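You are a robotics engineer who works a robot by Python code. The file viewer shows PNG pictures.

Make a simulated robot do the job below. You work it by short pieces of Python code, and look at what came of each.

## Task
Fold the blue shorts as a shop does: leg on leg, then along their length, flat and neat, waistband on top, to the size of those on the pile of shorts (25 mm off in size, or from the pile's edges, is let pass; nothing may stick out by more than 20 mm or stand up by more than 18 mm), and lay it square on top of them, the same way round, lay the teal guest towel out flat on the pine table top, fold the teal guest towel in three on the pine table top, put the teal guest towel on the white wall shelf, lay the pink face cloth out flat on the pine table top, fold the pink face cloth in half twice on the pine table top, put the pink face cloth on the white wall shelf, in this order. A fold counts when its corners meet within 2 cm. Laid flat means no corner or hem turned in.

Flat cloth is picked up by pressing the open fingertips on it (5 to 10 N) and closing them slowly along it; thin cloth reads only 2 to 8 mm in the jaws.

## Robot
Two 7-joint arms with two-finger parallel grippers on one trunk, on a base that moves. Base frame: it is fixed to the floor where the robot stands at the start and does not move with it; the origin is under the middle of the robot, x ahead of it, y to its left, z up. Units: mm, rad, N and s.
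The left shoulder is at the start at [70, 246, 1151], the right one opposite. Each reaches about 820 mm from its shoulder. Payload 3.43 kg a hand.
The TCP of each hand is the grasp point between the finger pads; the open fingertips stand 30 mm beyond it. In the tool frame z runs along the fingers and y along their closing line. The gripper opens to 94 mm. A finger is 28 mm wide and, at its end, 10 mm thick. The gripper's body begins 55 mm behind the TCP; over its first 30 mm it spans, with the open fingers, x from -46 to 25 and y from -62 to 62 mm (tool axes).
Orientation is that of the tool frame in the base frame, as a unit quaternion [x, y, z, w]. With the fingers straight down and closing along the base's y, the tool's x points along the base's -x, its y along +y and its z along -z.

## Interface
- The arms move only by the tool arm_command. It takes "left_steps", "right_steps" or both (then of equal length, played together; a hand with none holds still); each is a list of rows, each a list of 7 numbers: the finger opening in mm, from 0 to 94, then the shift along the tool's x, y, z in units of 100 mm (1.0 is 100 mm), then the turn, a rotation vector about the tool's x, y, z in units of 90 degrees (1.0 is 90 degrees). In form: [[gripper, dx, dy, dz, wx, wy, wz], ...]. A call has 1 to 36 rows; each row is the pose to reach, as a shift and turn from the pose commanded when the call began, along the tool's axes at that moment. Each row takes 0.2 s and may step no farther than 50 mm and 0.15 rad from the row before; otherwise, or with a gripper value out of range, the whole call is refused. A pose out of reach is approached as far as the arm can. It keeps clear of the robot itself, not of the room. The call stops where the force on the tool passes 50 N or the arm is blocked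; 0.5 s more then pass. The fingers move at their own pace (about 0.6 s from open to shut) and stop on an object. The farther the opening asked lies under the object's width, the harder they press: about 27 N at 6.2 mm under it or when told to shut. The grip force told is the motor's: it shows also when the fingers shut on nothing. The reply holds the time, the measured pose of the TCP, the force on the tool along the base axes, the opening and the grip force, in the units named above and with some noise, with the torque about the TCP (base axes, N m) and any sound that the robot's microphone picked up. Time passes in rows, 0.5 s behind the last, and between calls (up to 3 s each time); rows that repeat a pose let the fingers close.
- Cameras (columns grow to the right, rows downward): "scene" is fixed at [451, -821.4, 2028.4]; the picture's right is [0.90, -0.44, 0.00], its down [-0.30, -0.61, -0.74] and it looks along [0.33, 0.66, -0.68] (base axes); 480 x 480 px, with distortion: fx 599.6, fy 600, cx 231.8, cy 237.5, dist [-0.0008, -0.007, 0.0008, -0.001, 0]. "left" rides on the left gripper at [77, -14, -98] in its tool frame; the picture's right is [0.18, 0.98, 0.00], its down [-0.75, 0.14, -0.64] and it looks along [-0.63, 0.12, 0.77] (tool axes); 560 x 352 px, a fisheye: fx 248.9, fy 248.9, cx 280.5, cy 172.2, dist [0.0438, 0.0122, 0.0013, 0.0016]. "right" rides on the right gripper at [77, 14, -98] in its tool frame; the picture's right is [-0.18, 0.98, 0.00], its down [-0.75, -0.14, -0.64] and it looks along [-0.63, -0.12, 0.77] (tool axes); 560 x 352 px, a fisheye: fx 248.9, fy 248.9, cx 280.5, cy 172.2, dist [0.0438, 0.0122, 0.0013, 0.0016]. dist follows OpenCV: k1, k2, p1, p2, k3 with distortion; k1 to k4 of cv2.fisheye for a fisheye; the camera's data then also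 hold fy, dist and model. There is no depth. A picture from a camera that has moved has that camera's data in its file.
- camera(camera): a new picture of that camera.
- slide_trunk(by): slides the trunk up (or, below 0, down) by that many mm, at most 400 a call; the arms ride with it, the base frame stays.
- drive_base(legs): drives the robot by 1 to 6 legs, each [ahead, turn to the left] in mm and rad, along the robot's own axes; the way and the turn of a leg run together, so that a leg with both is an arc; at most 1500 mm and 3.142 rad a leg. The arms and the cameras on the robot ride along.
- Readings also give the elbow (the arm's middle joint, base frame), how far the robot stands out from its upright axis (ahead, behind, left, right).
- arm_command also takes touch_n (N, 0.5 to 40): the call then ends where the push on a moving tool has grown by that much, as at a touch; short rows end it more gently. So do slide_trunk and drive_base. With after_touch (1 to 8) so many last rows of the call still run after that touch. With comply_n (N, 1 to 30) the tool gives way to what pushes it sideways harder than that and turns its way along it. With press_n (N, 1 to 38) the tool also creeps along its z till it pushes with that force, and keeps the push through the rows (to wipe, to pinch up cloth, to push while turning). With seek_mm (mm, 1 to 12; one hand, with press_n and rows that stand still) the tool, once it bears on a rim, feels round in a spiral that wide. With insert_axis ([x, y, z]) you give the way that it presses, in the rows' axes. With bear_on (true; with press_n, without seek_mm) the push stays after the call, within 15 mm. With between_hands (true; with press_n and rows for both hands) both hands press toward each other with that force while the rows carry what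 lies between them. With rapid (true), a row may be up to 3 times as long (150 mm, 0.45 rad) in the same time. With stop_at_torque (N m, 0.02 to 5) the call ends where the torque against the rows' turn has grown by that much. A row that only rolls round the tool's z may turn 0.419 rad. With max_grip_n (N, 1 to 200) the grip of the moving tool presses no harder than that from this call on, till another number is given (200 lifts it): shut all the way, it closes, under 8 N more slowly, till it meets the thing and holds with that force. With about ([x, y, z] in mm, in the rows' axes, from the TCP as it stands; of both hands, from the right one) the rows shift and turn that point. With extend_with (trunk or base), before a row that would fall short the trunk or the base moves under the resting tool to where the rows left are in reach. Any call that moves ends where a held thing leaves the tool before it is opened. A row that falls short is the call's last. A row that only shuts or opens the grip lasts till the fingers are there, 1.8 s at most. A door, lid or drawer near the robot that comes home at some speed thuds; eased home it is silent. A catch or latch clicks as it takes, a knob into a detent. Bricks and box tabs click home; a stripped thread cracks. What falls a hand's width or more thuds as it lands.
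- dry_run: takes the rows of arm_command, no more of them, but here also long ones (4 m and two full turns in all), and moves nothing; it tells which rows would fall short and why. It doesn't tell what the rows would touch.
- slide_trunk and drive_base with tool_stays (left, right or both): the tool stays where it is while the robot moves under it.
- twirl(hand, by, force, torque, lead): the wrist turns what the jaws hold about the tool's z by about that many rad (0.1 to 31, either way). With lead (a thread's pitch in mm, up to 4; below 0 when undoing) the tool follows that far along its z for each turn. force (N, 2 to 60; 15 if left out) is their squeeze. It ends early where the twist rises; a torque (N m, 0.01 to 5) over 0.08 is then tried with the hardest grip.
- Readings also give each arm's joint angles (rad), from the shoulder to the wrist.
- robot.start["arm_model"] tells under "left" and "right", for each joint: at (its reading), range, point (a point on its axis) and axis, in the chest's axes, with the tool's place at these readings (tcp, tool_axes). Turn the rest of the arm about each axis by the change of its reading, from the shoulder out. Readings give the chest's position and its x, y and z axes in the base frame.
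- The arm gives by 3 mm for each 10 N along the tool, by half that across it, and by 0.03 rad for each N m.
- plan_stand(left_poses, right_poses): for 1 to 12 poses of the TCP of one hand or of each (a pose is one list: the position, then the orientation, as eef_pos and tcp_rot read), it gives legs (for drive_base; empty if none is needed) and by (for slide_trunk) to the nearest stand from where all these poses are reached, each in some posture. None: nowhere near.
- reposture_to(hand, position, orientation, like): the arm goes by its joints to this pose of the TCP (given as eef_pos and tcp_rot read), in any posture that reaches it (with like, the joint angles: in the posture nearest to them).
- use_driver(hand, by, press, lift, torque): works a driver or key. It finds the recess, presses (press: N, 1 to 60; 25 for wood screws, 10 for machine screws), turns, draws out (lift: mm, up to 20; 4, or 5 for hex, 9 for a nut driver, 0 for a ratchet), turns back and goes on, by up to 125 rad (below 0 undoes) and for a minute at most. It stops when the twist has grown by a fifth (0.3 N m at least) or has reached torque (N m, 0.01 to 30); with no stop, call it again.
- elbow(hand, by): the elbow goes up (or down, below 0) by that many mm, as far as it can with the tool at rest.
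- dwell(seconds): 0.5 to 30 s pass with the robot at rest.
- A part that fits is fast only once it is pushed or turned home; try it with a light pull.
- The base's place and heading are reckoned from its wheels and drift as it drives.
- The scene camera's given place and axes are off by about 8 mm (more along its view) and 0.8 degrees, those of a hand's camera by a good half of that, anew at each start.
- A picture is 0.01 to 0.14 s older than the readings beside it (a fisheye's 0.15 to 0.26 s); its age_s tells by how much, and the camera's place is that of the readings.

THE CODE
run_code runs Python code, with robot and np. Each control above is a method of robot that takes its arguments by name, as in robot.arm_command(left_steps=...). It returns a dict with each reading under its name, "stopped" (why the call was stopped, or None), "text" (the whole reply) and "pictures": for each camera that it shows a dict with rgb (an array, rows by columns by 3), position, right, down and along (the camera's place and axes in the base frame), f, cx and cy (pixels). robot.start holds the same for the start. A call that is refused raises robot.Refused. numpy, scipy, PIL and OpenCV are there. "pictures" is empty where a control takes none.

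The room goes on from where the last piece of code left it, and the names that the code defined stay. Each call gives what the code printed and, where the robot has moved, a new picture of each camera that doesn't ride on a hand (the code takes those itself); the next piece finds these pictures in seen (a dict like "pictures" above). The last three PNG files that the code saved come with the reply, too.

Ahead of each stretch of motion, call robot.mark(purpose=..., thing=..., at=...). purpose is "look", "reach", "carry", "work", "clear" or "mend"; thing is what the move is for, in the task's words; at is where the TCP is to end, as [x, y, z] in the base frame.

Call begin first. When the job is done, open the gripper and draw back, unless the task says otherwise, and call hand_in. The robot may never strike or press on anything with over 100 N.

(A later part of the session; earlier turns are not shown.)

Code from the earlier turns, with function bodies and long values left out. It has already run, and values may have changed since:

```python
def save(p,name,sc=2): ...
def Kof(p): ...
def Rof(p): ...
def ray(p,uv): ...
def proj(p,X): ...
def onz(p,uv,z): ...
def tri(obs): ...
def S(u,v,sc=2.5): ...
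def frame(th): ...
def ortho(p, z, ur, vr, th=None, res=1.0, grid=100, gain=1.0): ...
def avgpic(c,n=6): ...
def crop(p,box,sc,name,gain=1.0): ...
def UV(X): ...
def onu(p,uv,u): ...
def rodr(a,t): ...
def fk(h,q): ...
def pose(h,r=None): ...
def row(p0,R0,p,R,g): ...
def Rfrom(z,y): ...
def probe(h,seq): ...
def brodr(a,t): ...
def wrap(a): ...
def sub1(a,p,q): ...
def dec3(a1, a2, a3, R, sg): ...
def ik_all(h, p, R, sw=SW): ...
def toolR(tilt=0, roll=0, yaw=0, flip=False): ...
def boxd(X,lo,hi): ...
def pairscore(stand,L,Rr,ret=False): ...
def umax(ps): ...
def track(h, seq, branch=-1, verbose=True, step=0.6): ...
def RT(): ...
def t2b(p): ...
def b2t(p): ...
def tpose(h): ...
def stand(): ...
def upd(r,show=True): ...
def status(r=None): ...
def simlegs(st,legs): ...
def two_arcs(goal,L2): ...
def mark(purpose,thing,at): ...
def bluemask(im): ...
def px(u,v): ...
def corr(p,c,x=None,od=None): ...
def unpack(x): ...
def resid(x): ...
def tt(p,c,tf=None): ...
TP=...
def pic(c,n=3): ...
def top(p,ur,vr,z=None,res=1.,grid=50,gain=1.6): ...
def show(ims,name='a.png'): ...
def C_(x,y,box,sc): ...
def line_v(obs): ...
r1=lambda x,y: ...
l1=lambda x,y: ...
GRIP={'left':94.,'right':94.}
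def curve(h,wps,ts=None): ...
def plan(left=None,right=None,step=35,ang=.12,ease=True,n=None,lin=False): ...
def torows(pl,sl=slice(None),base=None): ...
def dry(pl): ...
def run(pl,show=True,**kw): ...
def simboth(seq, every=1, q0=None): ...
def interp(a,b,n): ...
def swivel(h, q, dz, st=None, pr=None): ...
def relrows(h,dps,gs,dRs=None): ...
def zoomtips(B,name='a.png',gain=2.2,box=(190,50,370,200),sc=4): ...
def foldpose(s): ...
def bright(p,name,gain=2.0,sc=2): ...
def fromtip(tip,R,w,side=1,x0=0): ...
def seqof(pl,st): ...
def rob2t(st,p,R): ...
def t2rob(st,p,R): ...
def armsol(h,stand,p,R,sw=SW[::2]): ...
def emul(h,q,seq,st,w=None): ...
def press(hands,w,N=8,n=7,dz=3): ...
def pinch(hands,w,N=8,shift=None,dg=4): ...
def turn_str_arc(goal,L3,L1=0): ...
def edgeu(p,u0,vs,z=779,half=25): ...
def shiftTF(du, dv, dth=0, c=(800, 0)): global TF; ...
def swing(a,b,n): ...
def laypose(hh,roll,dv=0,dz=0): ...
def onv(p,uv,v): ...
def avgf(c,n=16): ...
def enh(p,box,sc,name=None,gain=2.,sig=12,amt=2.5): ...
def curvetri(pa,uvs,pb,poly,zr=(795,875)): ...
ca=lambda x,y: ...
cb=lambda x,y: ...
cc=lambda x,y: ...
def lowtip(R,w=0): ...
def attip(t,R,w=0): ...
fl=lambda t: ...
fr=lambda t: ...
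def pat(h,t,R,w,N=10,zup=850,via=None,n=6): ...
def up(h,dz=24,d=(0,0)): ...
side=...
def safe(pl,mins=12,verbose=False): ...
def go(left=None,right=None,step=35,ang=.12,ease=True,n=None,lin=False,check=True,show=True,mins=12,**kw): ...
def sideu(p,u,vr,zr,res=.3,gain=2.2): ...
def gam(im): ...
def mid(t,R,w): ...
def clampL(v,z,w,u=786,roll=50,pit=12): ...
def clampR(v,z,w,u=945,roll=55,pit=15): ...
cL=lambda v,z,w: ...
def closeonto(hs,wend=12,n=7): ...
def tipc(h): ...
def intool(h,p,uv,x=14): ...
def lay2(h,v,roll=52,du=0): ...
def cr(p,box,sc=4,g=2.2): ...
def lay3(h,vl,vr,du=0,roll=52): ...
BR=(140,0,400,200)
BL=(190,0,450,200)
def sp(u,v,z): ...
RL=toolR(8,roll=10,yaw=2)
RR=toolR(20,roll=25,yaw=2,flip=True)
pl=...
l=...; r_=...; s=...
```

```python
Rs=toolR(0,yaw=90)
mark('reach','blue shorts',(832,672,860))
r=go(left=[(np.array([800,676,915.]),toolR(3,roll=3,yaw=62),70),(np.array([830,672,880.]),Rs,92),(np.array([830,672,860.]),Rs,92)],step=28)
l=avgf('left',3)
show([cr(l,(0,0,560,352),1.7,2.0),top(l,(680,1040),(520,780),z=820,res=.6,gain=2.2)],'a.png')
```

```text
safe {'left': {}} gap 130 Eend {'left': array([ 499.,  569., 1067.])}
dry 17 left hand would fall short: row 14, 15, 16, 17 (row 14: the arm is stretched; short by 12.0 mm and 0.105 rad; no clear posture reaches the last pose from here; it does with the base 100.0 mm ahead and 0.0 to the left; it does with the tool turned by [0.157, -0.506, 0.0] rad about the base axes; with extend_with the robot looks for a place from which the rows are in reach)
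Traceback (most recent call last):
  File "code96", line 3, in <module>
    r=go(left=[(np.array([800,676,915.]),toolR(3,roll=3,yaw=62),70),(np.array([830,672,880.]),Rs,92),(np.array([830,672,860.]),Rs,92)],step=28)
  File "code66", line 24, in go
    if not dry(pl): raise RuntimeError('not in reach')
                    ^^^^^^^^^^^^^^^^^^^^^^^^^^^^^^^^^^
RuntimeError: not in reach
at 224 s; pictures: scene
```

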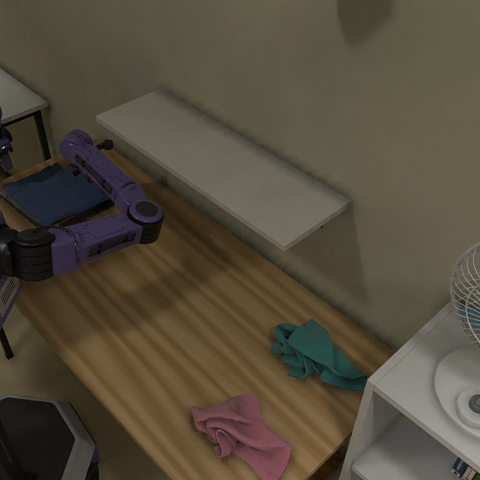

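```python
Rs=toolR(22,yaw=0)
tp=np.array([852,672,832.])
mark('reach','blue shorts',attip(tp,Rs,8)[0])
r=go(left=[attip(tp+[-22,2,35],toolR(18,roll=3),14),attip(tp,Rs,8)],step=25)
l=avgf('left',3);r0=avgf('right',3)
show([cr(l,(0,0,560,352),1.7,2.0),top(l,(680,1040),(520,780),z=820,res=.6,gain=2.2)],'a.png')
show([cr(r0,(100,0,420,250),3,2.0)],'b.png')
```

```text
safe {'left': {}} gap 134 Eend {'left': array([ 449.,  647., 1012.])}
dry 8 every row is in reach
extra {"left joints allow a turn about the tool's z of": [3.491, -2.443]}
L [854.1 672.4 865.4] z [0.37, 0.0, -0.93] y [-0.0, 1.0, -0.0] F [-0.4 -1.1 -0.7] w 7.4 g 0.1 elb [ 450.  650. 1012.] q [ 1.3  0.1  2.   0.9 -1.6 -1.6  0.5]
R [905.4 480.6 915. ] z [0.33, 0.41, -0.85] y [0.03, -0.91, -0.42] F [ 0.9 -1.3 -0.8] w 26.3 g 0.0 elb [ 815.   72. 1023.] q [ 1.2  0.8  2.   1.8 -1.6 -1.6 -1. ]
stand [ 320.6  240.1   38.2 1082.7] t 226.3
at 226 s; pictures: scene, a.png, b.png
```

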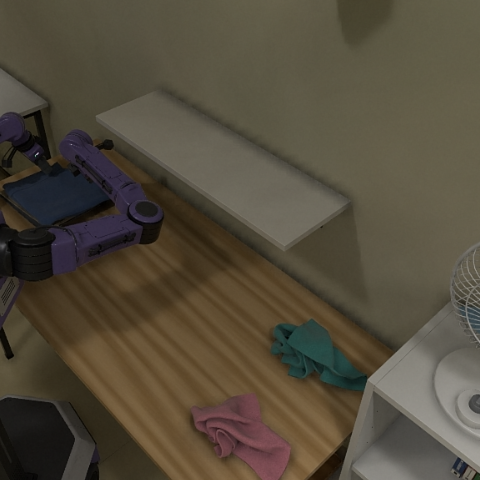

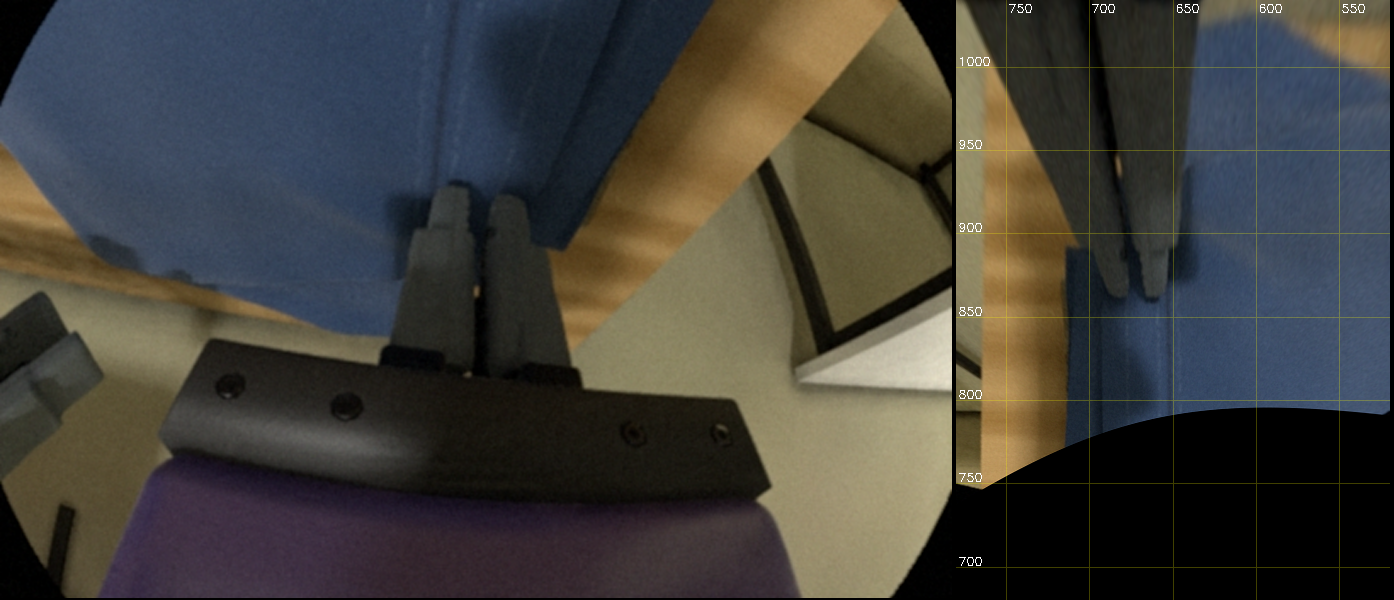

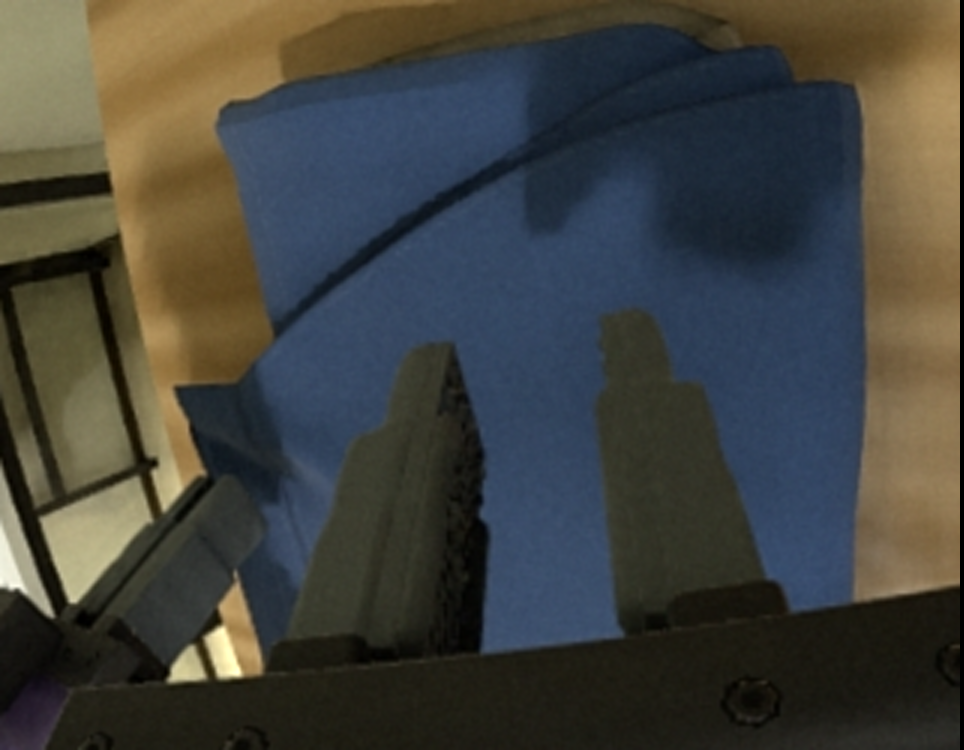

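```python
mark('work','blue shorts',tpose('left')[0]+[0,24,-14])
d=[(0,0,-4),(0,0,-8),(0,0,-10),(0,0,-10),(0,0,-10)]+[(0,x,-10) for x in(2,5,9,13,17,21,24)]
r=upd(robot.arm_command(left_steps=relrows('left',d,[8]*len(d)),press_n=6))
l=avgf('left',3);r_=avgf('right',3)
show([cr(l,(0,0,560,352),1.7,2.0),top(l,(680,1040),(520,780),z=820,res=.6,gain=2.2)],'a.png')
show([top(r0,(800,1050),(400,760),z=812,res=.5,gain=2.2),top(r_,(800,1050),(400,760),z=812,res=.5,gain=2.2)],'b.png')
```

```text
extra {"left joints allow a turn about the tool's z of": [3.316, -2.618]}
L [858.1 692.7 849.6] z [0.38, -0.01, -0.93] y [-0.0, 1.0, -0.01] F [-1.1 -4.7  5.5] w 7.4 g 0.2 elb [ 455.  644. 1016.] q [ 1.3  0.   2.   0.7 -1.6 -1.5  0.4]
R [904.9 479.5 915.7] z [0.33, 0.41, -0.85] y [0.03, -0.9, -0.43] F [ 0.6 -0.8 -0.9] w 26.3 g 0.2 elb [ 815.   72. 1023.] q [ 1.2  0.8  2.   1.8 -1.7 -1.6 -1. ]
stand [ 320.6  240.1   38.2 1082.8] t 229.2
at 229 s; pictures: scene, a.png, b.png
```

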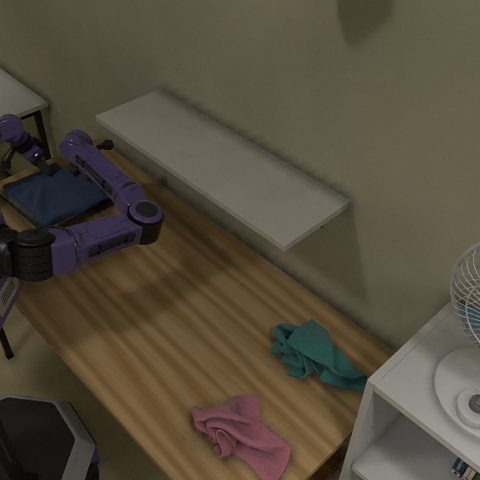

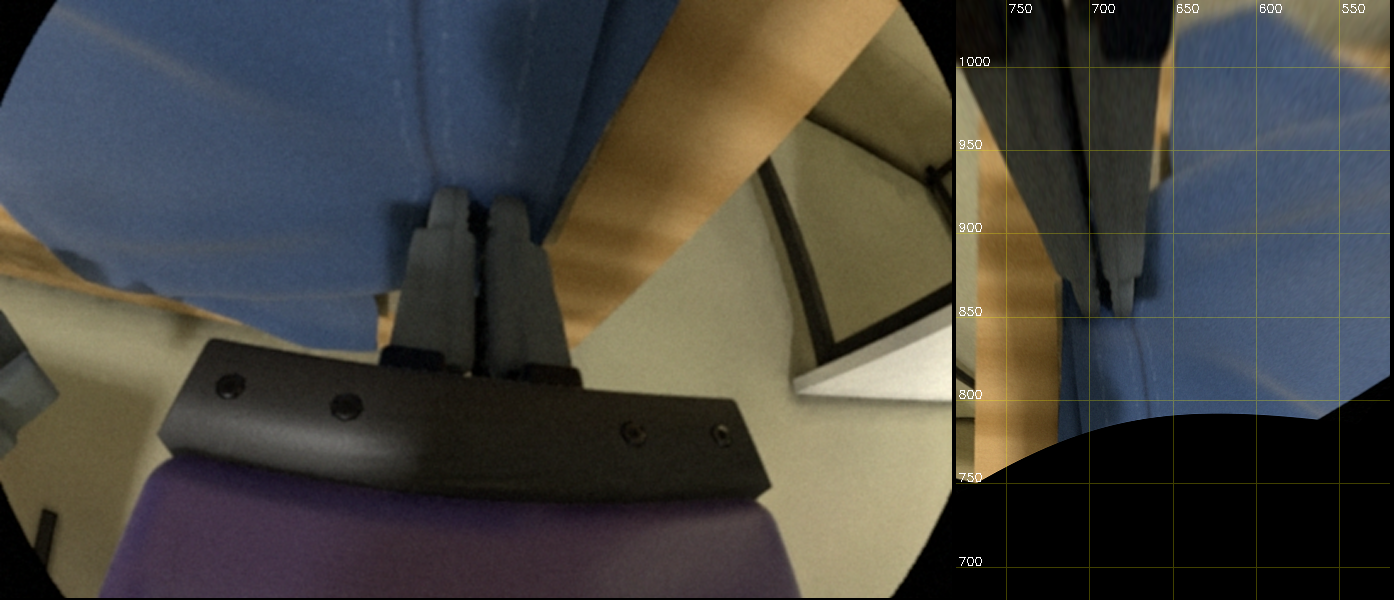

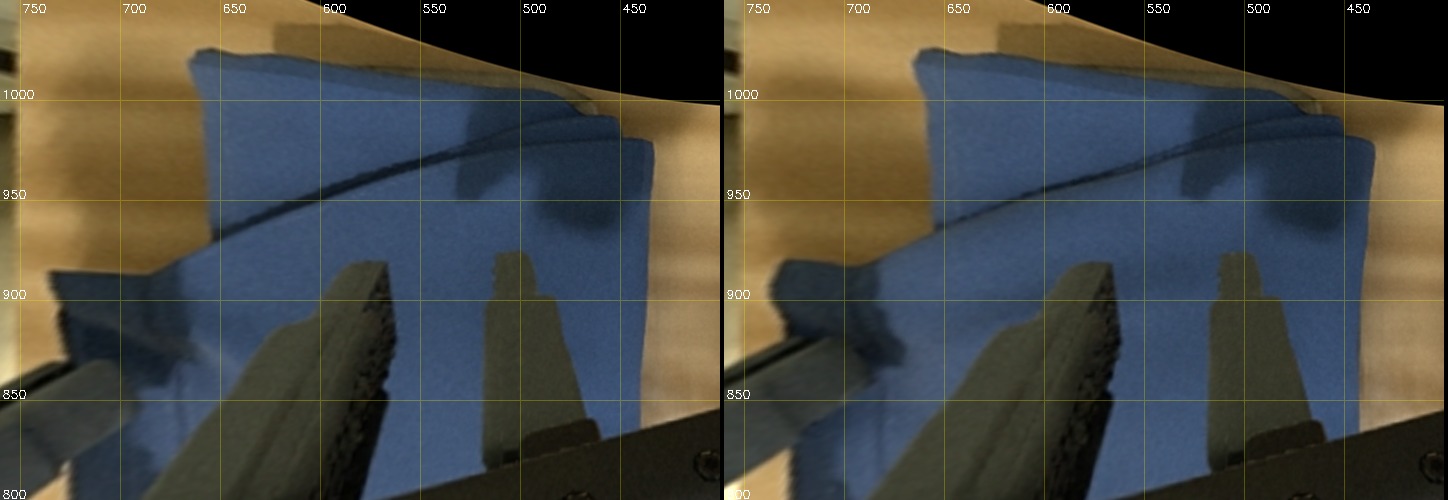

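```python
d=[(0,x,0) for x in(2,5,8,11,14)]
r=upd(robot.arm_command(left_steps=relrows('left',d,[8]*len(d)),press_n=7))
l=avgf('left',3);r1=avgf('right',3);s=avgf('scene',5)
show([cr(l,(0,0,560,352),1.7,2.0),top(l,(680,1040),(520,780),z=820,res=.6,gain=2.2)],'a.png')
show([top(r_,(800,1050),(400,760),z=812,res=.5,gain=2.2),top(r1,(800,1050),(400,760),z=812,res=.5,gain=2.2)],'b.png')
show([top(s,(660,1080),(400,800),z=818,res=.6,gain=2.2),top(TP['S'],(660,1080),(400,800),z=807,res=.6,gain=2.2)],'c.png')
```

```text
extra {"left joints allow a turn about the tool's z of": [3.142, -2.618]}
L [858.3 706.9 849.2] z [0.38, -0.01, -0.93] y [-0.0, 1.0, -0.01] F [-1.3 -6.1  8. ] w 7.7 g 0.3 elb [ 458.  641. 1021.] q [ 1.3  0.   2.   0.7 -1.6 -1.5  0.3]
R [904.7 479.2 915.9] z [0.33, 0.41, -0.85] y [0.03, -0.9, -0.43] F [ 0.7 -0.9 -1.1] w 26.3 g 0.0 elb [ 815.   72. 1023.] q [ 1.2  0.8  2.   1.8 -1.6 -1.6 -1. ]
stand [ 320.6  240.1   38.2 1082.8] t 230.6
at 231 s; pictures: scene, a.png, b.png, c.png
```

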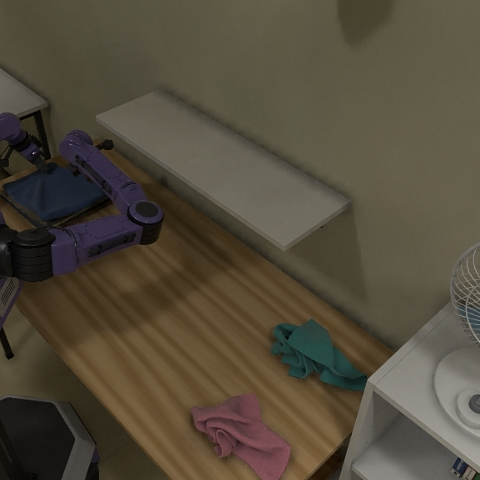

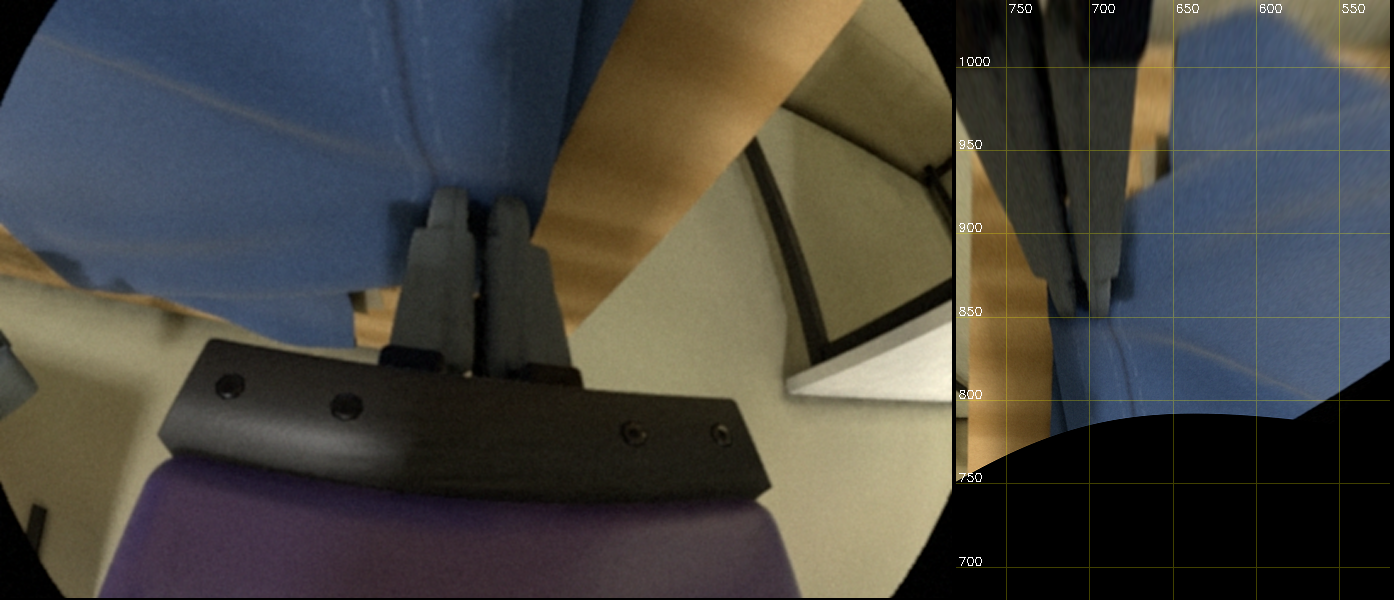

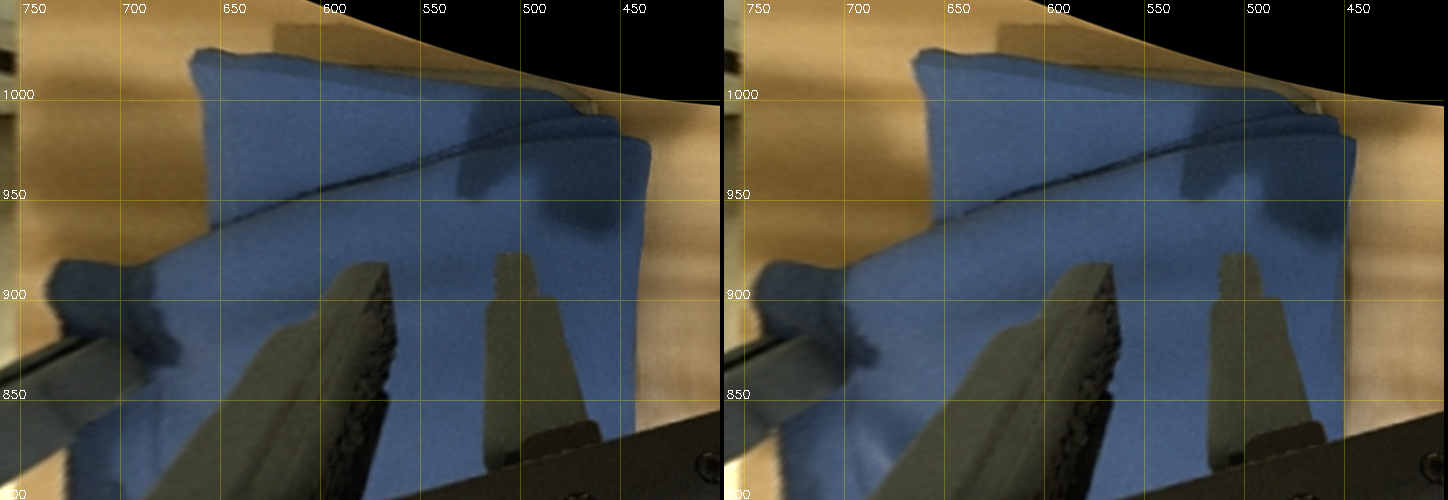

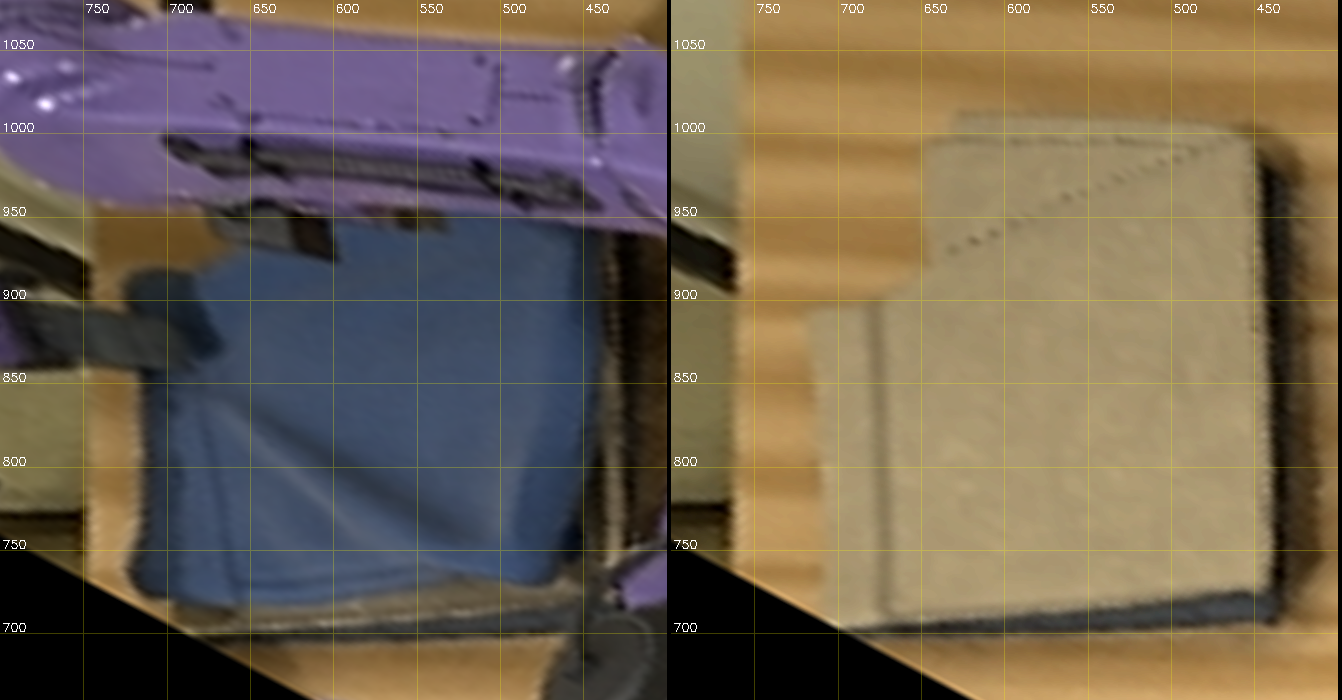

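```python
p,R=tpose('left')
mark('look','blue shorts',(650,540,868))
r=go(left=[(p+[-3,0,22],R,8),(np.array([770,640,905.]),toolR(42),8),(np.array([680,570,890.]),toolR(62),8),(np.array([645,545,868.]),toolR(72),8)],step=35)
l=avgf('left',4);r1=avgf('right',3);s=avgf('scene',5)
print(l['position'])
show([cr(l,(0,0,560,352),1.7,2.0),top(r1,(800,1050),(400,760),z=812,res=.5,gain=2.2)],'a.png')
show([np.vstack([sideu(l,760,(400,780),(780,870)),sideu(l,900,(400,780),(780,870))])],'b.png')
show([top(s,(660,1080),(400,800),z=818,res=.6,gain=2.2),top(TP['S'],(660,1080),(400,800),z=807,res=.6,gain=2.2)],'c.png')
```

```text
safe {'left': {'table': 28}} gap 151 Eend {'left': array([151., 642., 855.])}
dry 11 every row is in reach
extra {"left joints allow a turn about the tool's z of": [3.665, -2.443]}
L [645.8 548.  862.8] z [0.95, 0.01, -0.31] y [-0.0, 1.0, 0.01] F [-1.5 -2.2 -0.6] w 7.4 g 0.0 elb [150. 638. 851.] q [ 0.1  0.7  2.4  2.4 -2.9 -0.8  0.7]
R [905.5 480.6 914.9] z [0.33, 0.41, -0.85] y [0.03, -0.9, -0.42] F [ 0.4 -1.1 -1. ] w 26.3 g 0.0 elb [ 815.   72. 1022.] q [ 1.2  0.8  2.   1.8 -1.6 -1.6 -1. ]
stand [ 320.6  240.1   38.2 1082.2] t 233.5
[527.  533.2 819.6]
at 234 s; pictures: scene, a.png, b.png, c.png
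```

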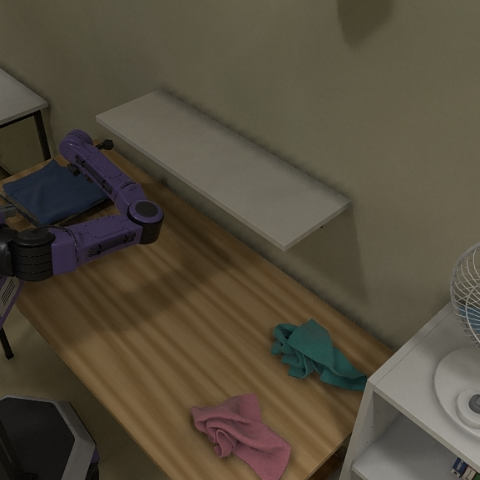

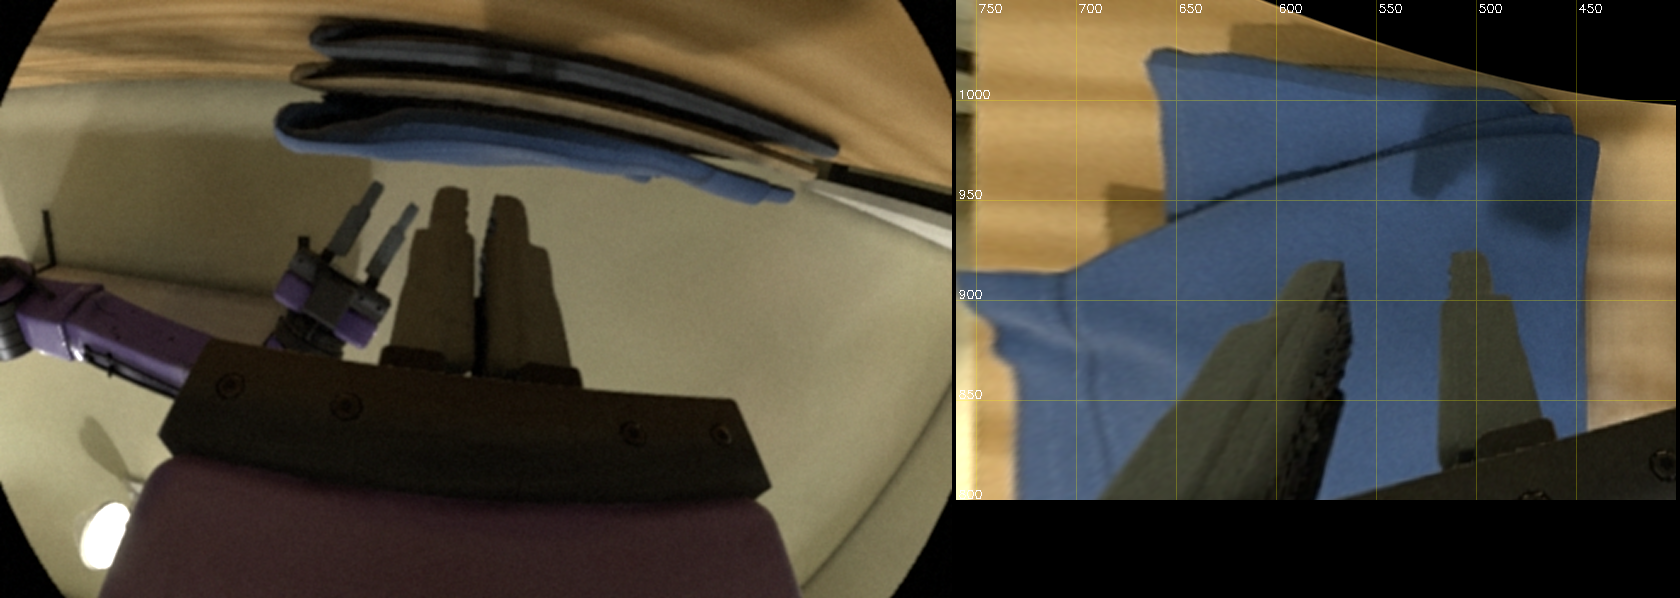

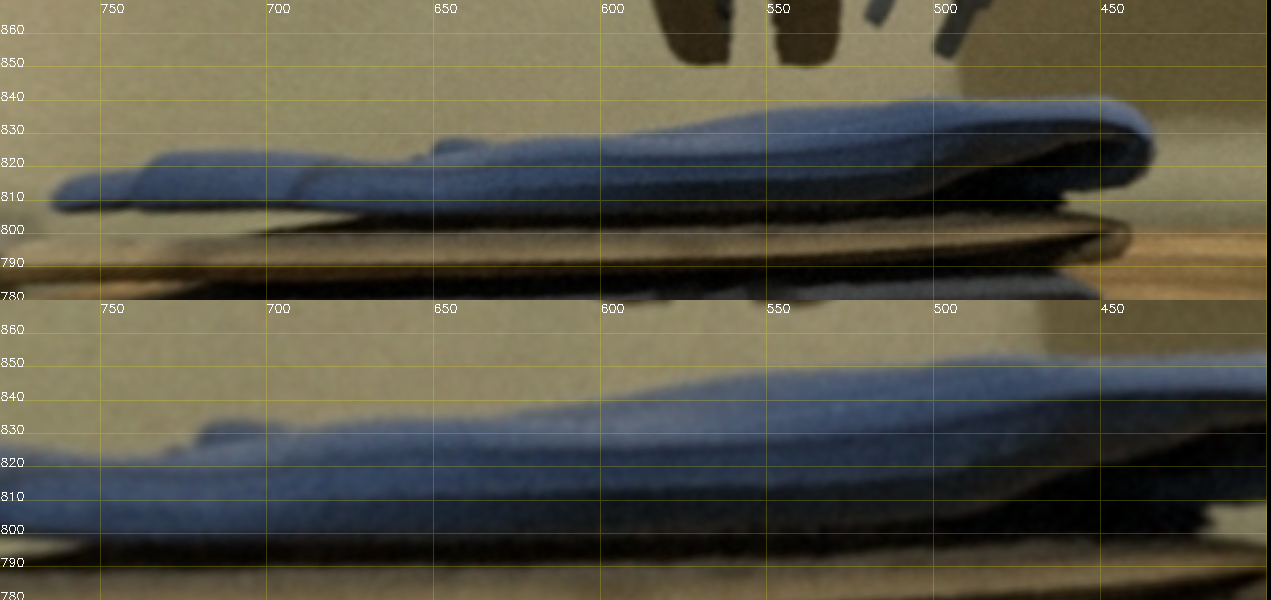

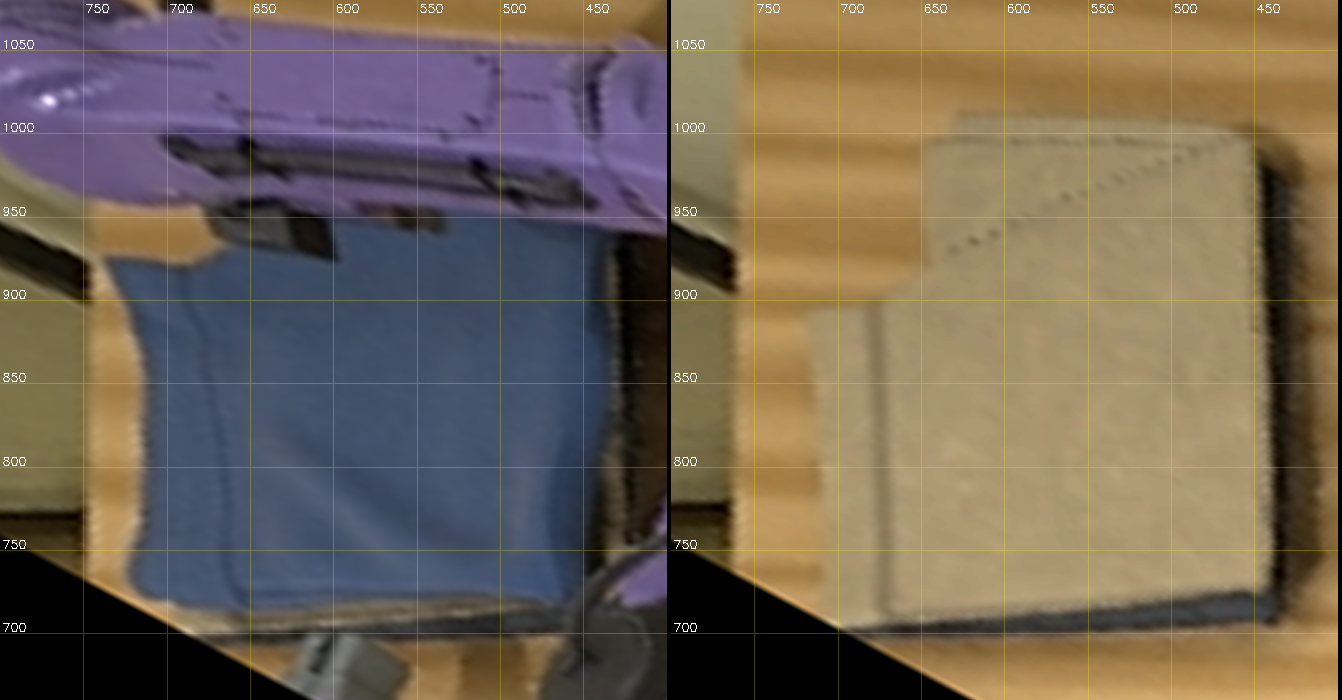

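```python
r1=avgf('right',10)
def st(im,lo=1,hi=99.5):
    im=im.astype(np.float32);a,b=np.percentile(im,[lo,hi]);return np.clip((im-a)/(b-a)*255,0,255).astype(np.uint8)
show([st(cr(r1,(160,0,400,90),7,1.))],'a.png')
show([st(top(r1,(900,1060),(420,700),z=814,res=.2,gain=1.5))],'b.png')
l=avgf('left',12)
show([np.vstack([sideu(l,725,(420,600),(780,850),res=.14,gain=4),sideu(l,725,(570,750),(780,850),res=.14,gain=4)])],'c.png')
```

```text
at 234 s; pictures: a.png, b.png, c.png
```

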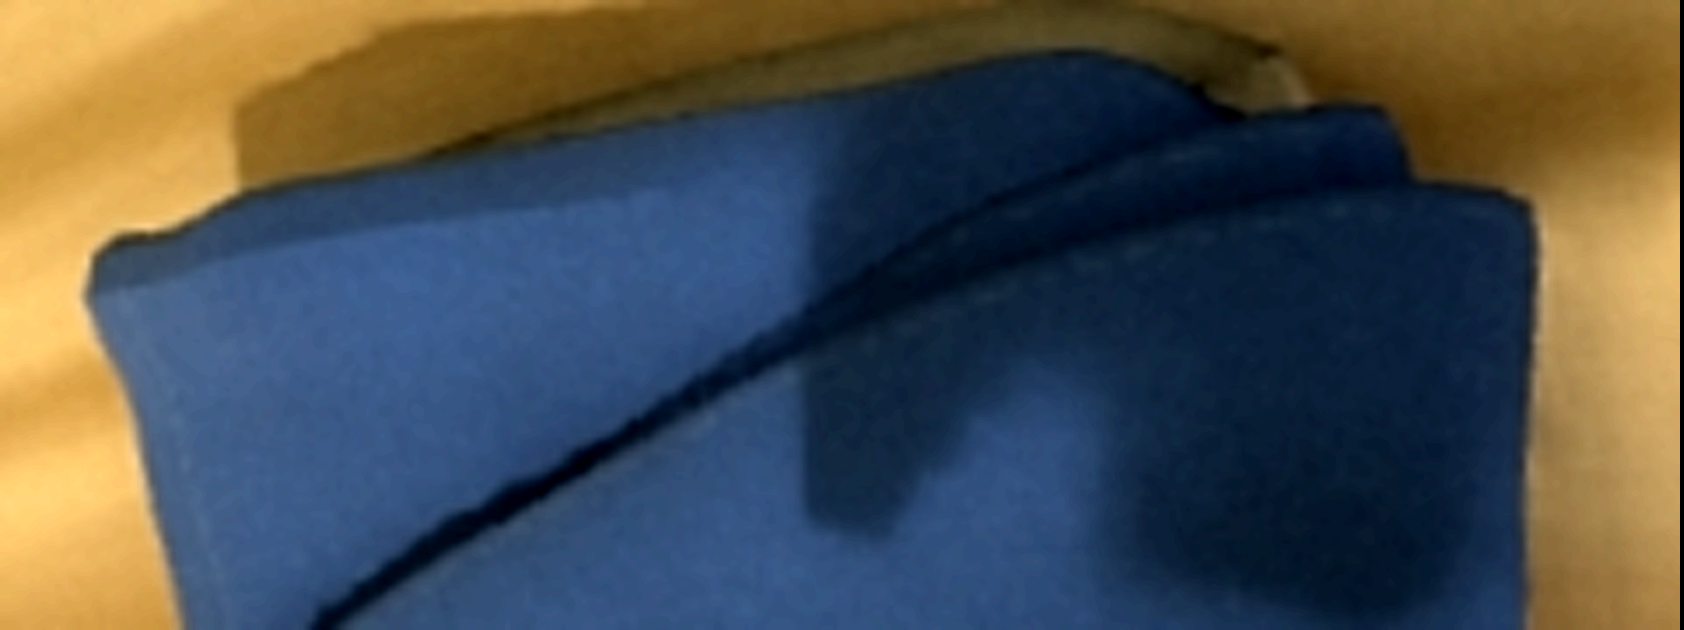

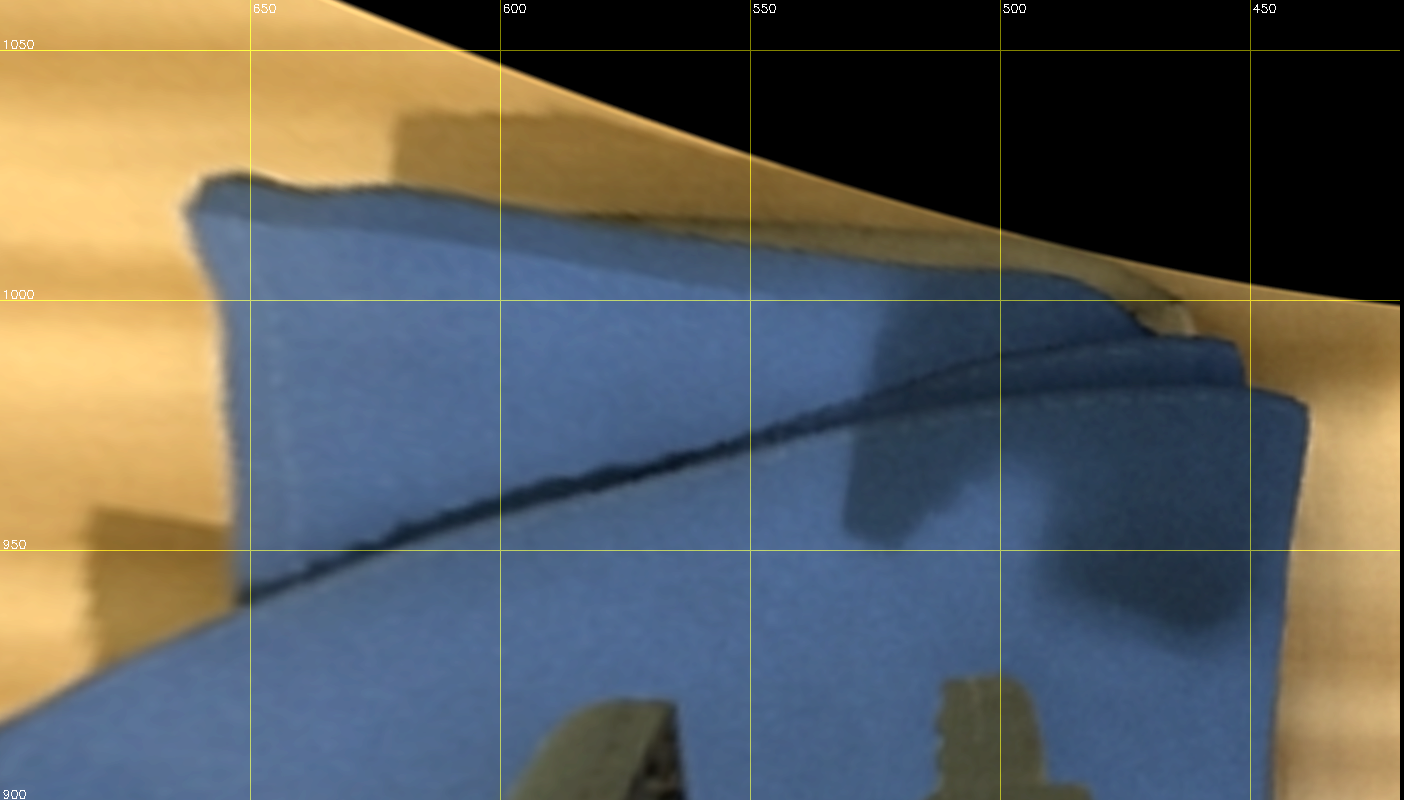

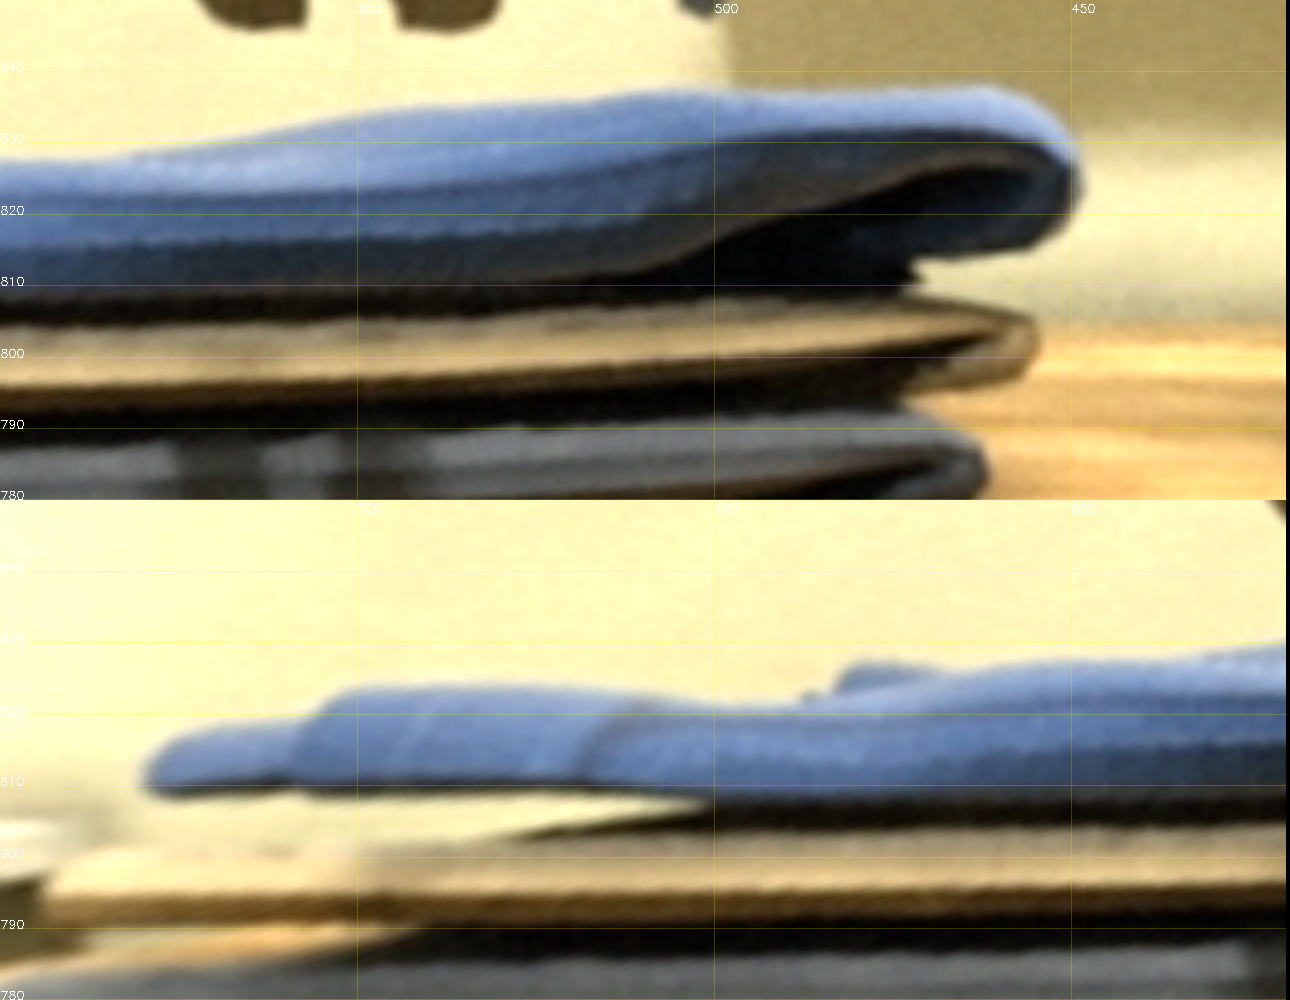

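```python
cL=lambda v,z,w:clampL(v,z,w,roll=47,pit=18)
for f in (cL(476,821,44),clampR(469,821,48)):
    p,R,w=f;print(p,R.apply([0,0,1]),[ (p+R.apply([x,y,30])).round() for x in(-14,14) for y in(-w/2,w/2)])
Lw=[(np.array([660,490,895.]),toolR(52,roll=15),30),(np.array([720,430,885.]),toolR(28,roll=38),44),cL(428,830,44),cL(436,814,44)]
Rw=[(np.array([905,440,905.]),toolR(22,roll=34,yaw=2,flip=True),36),clampR(405,850,48),clampR(408,818,48),clampR(420,801,48)]
pl=plan(Lw,Rw,28);print(safe(pl,8),dry(pl))
```

```text
[776.7 470.1 856.5] [ 0.3  0.7 -0.6] [array([799., 473., 824.]), array([799., 503., 856.]), array([773., 479., 818.]), array([773., 509., 850.])]
[937.2 459.  857.3] [ 0.3  0.8 -0.6] [array([931., 499., 858.]), array([931., 472., 819.]), array([959., 494., 862.]), array([959., 466., 823.])]
safe {'left': {'table': 27}, 'right': {'shelf': 44, 'table': 35}} gap 68 Eend {'left': array([456., 498., 909.]), 'right': array([ 771.,  -49., 1003.])}
dry 14 every row is in reach
True True
at 234 s; pictures: scene
```

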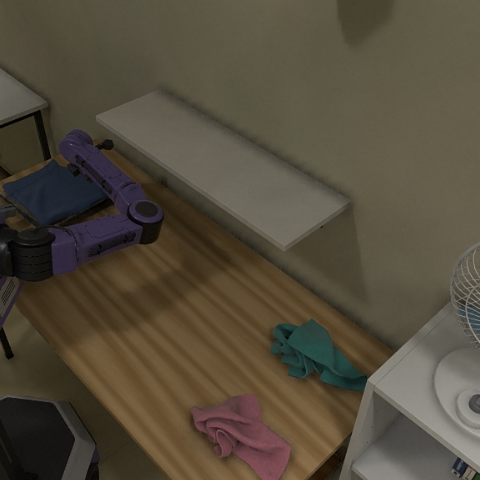

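```python
mark('mend','blue shorts',cL(476,821,44)[0])
run(pl,False)
go([cL(449,813,44),cL(456,819,44),cL(464,821,44),cL(476,821,44)],[clampR(446,801,48),clampR(454,810,48),clampR(461,819,48),clampR(473,821,48)],step=7,mins=8)
B={c:pic(c,6) for c in('left','right')};show([enh(B[c],(170,0,400,220),3.6,amt=.8,gain=2.6) for c in B])
s=avgf('scene',4)
show([top(s,(660,1080),(400,800),z=818,res=.6,gain=2.2)],'c.png')
```

```text
safe {'left': {'table': 58}, 'right': {'table': 35}} gap 63 Eend {'left': array([ 494.,  579., 1047.]), 'right': array([786.,  -6., 988.])}
dry 11 every row is in reach
extra {"left joints allow a turn about the tool's z of": [4.538, -1.396], "right joints allow a turn about the tool's z of": [4.538, -1.745]}
L [776.8 469.9 856.9] z [0.31, 0.69, -0.65] y [-0.0, 0.69, 0.73] F [-0.  -3.2 -0.8] w 42.4 g 0.0 elb [ 495.  581. 1047.] q [ 1.5 -0.2  1.4  1.4 -1.6 -2.3  1.6]
R [937.4 463.  857.2] z [0.26, 0.79, -0.55] y [0.0, -0.57, -0.82] F [ 0.3 -2.9 -1.4] w 46.3 g 0.2 elb [790.  -7. 991.] q [ 0.9  1.1  2.   1.8 -1.9 -0.6 -1.4]
stand [ 320.6  240.1   38.2 1081.2] t 241.2
at 241 s; pictures: scene, a.png, c.png
```

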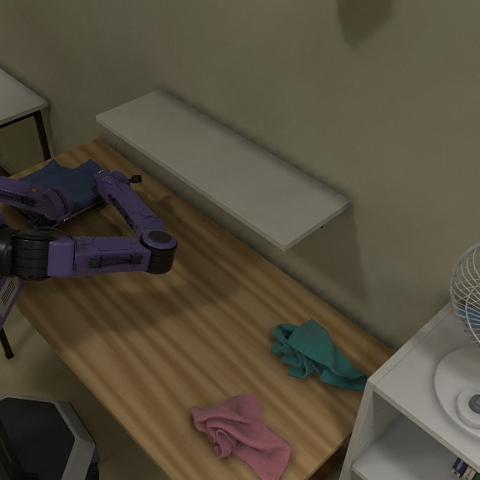

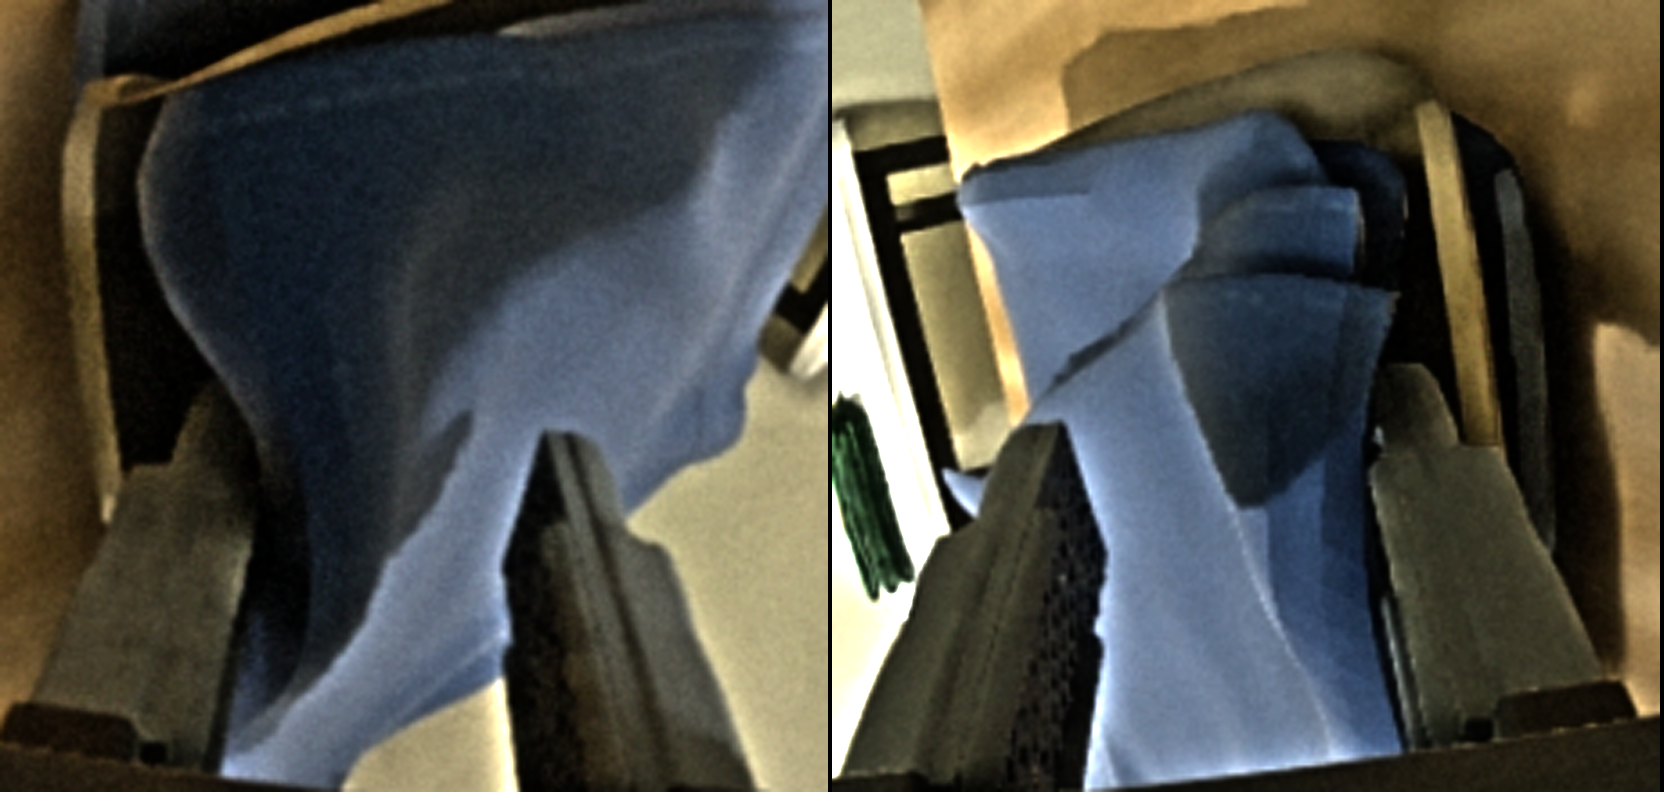

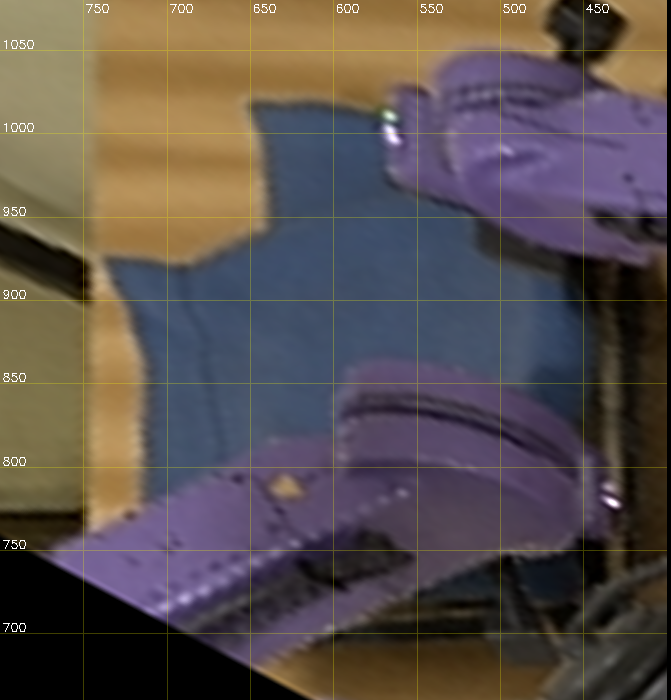

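```python
kw={}
for h,side_,bk in(('left',-1,8),('right',1,3)):
    p,R=tpose(h);w=GRIP[h];gs=[w-1]+list(np.linspace(w,0,8)[1:])+[0,0]
    kw[h+'_steps']=relrows(h,[R.apply([0,side_*(w-max(g,12))/2,0])+np.array([0,-bk*min(1,(i+1)/2),0]) for i,g in enumerate(gs)],gs);GRIP[h]=0
r=upd(robot.arm_command(**kw));print(r['stopped'])
B={c:pic(c,6) for c in('left','right')};show([enh(B[c],(170,0,400,220),3.6,amt=.8,gain=2.6) for c in B])
s=avgf('scene',4)
show([top(s,(660,1080),(400,800),z=818,res=.6,gain=2.2)],'c.png');print(tipc('left'),tipc('right'))
```

```text
extra {'left_mean force': [-0.01, 0.02, 1.13], 'right_mean force': [1.36, -1.9, -0.9], "left joints allow a turn about the tool's z of": [4.538, -1.396], "right joints allow a turn about the tool's z of": [4.538, -2.793]}
L [777.  451.7 845.1] z [0.31, 0.7, -0.65] y [0.0, 0.68, 0.74] F [0.3 0.1 1.6] w 9.2 g 26.4 elb [ 500.  564. 1039.] q [ 1.4 -0.3  1.4  1.3 -1.6 -2.3  1.6]
R [937.3 450.8 842.5] z [0.26, 0.8, -0.55] y [-0.0, -0.57, -0.82] F [ 0.8 -2.2 -1.1] w 10.8 g 27.0 elb [786. -17. 992.] q [ 0.9  1.1  2.   1.8 -1.9 -0.6 -1.4]
stand [ 320.6  240.1   38.2 1081.7] t 243.9
None
[786.1 472.7 825.7] [945.  474.7 826. ]
at 244 s; pictures: scene, a.png, c.png
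```

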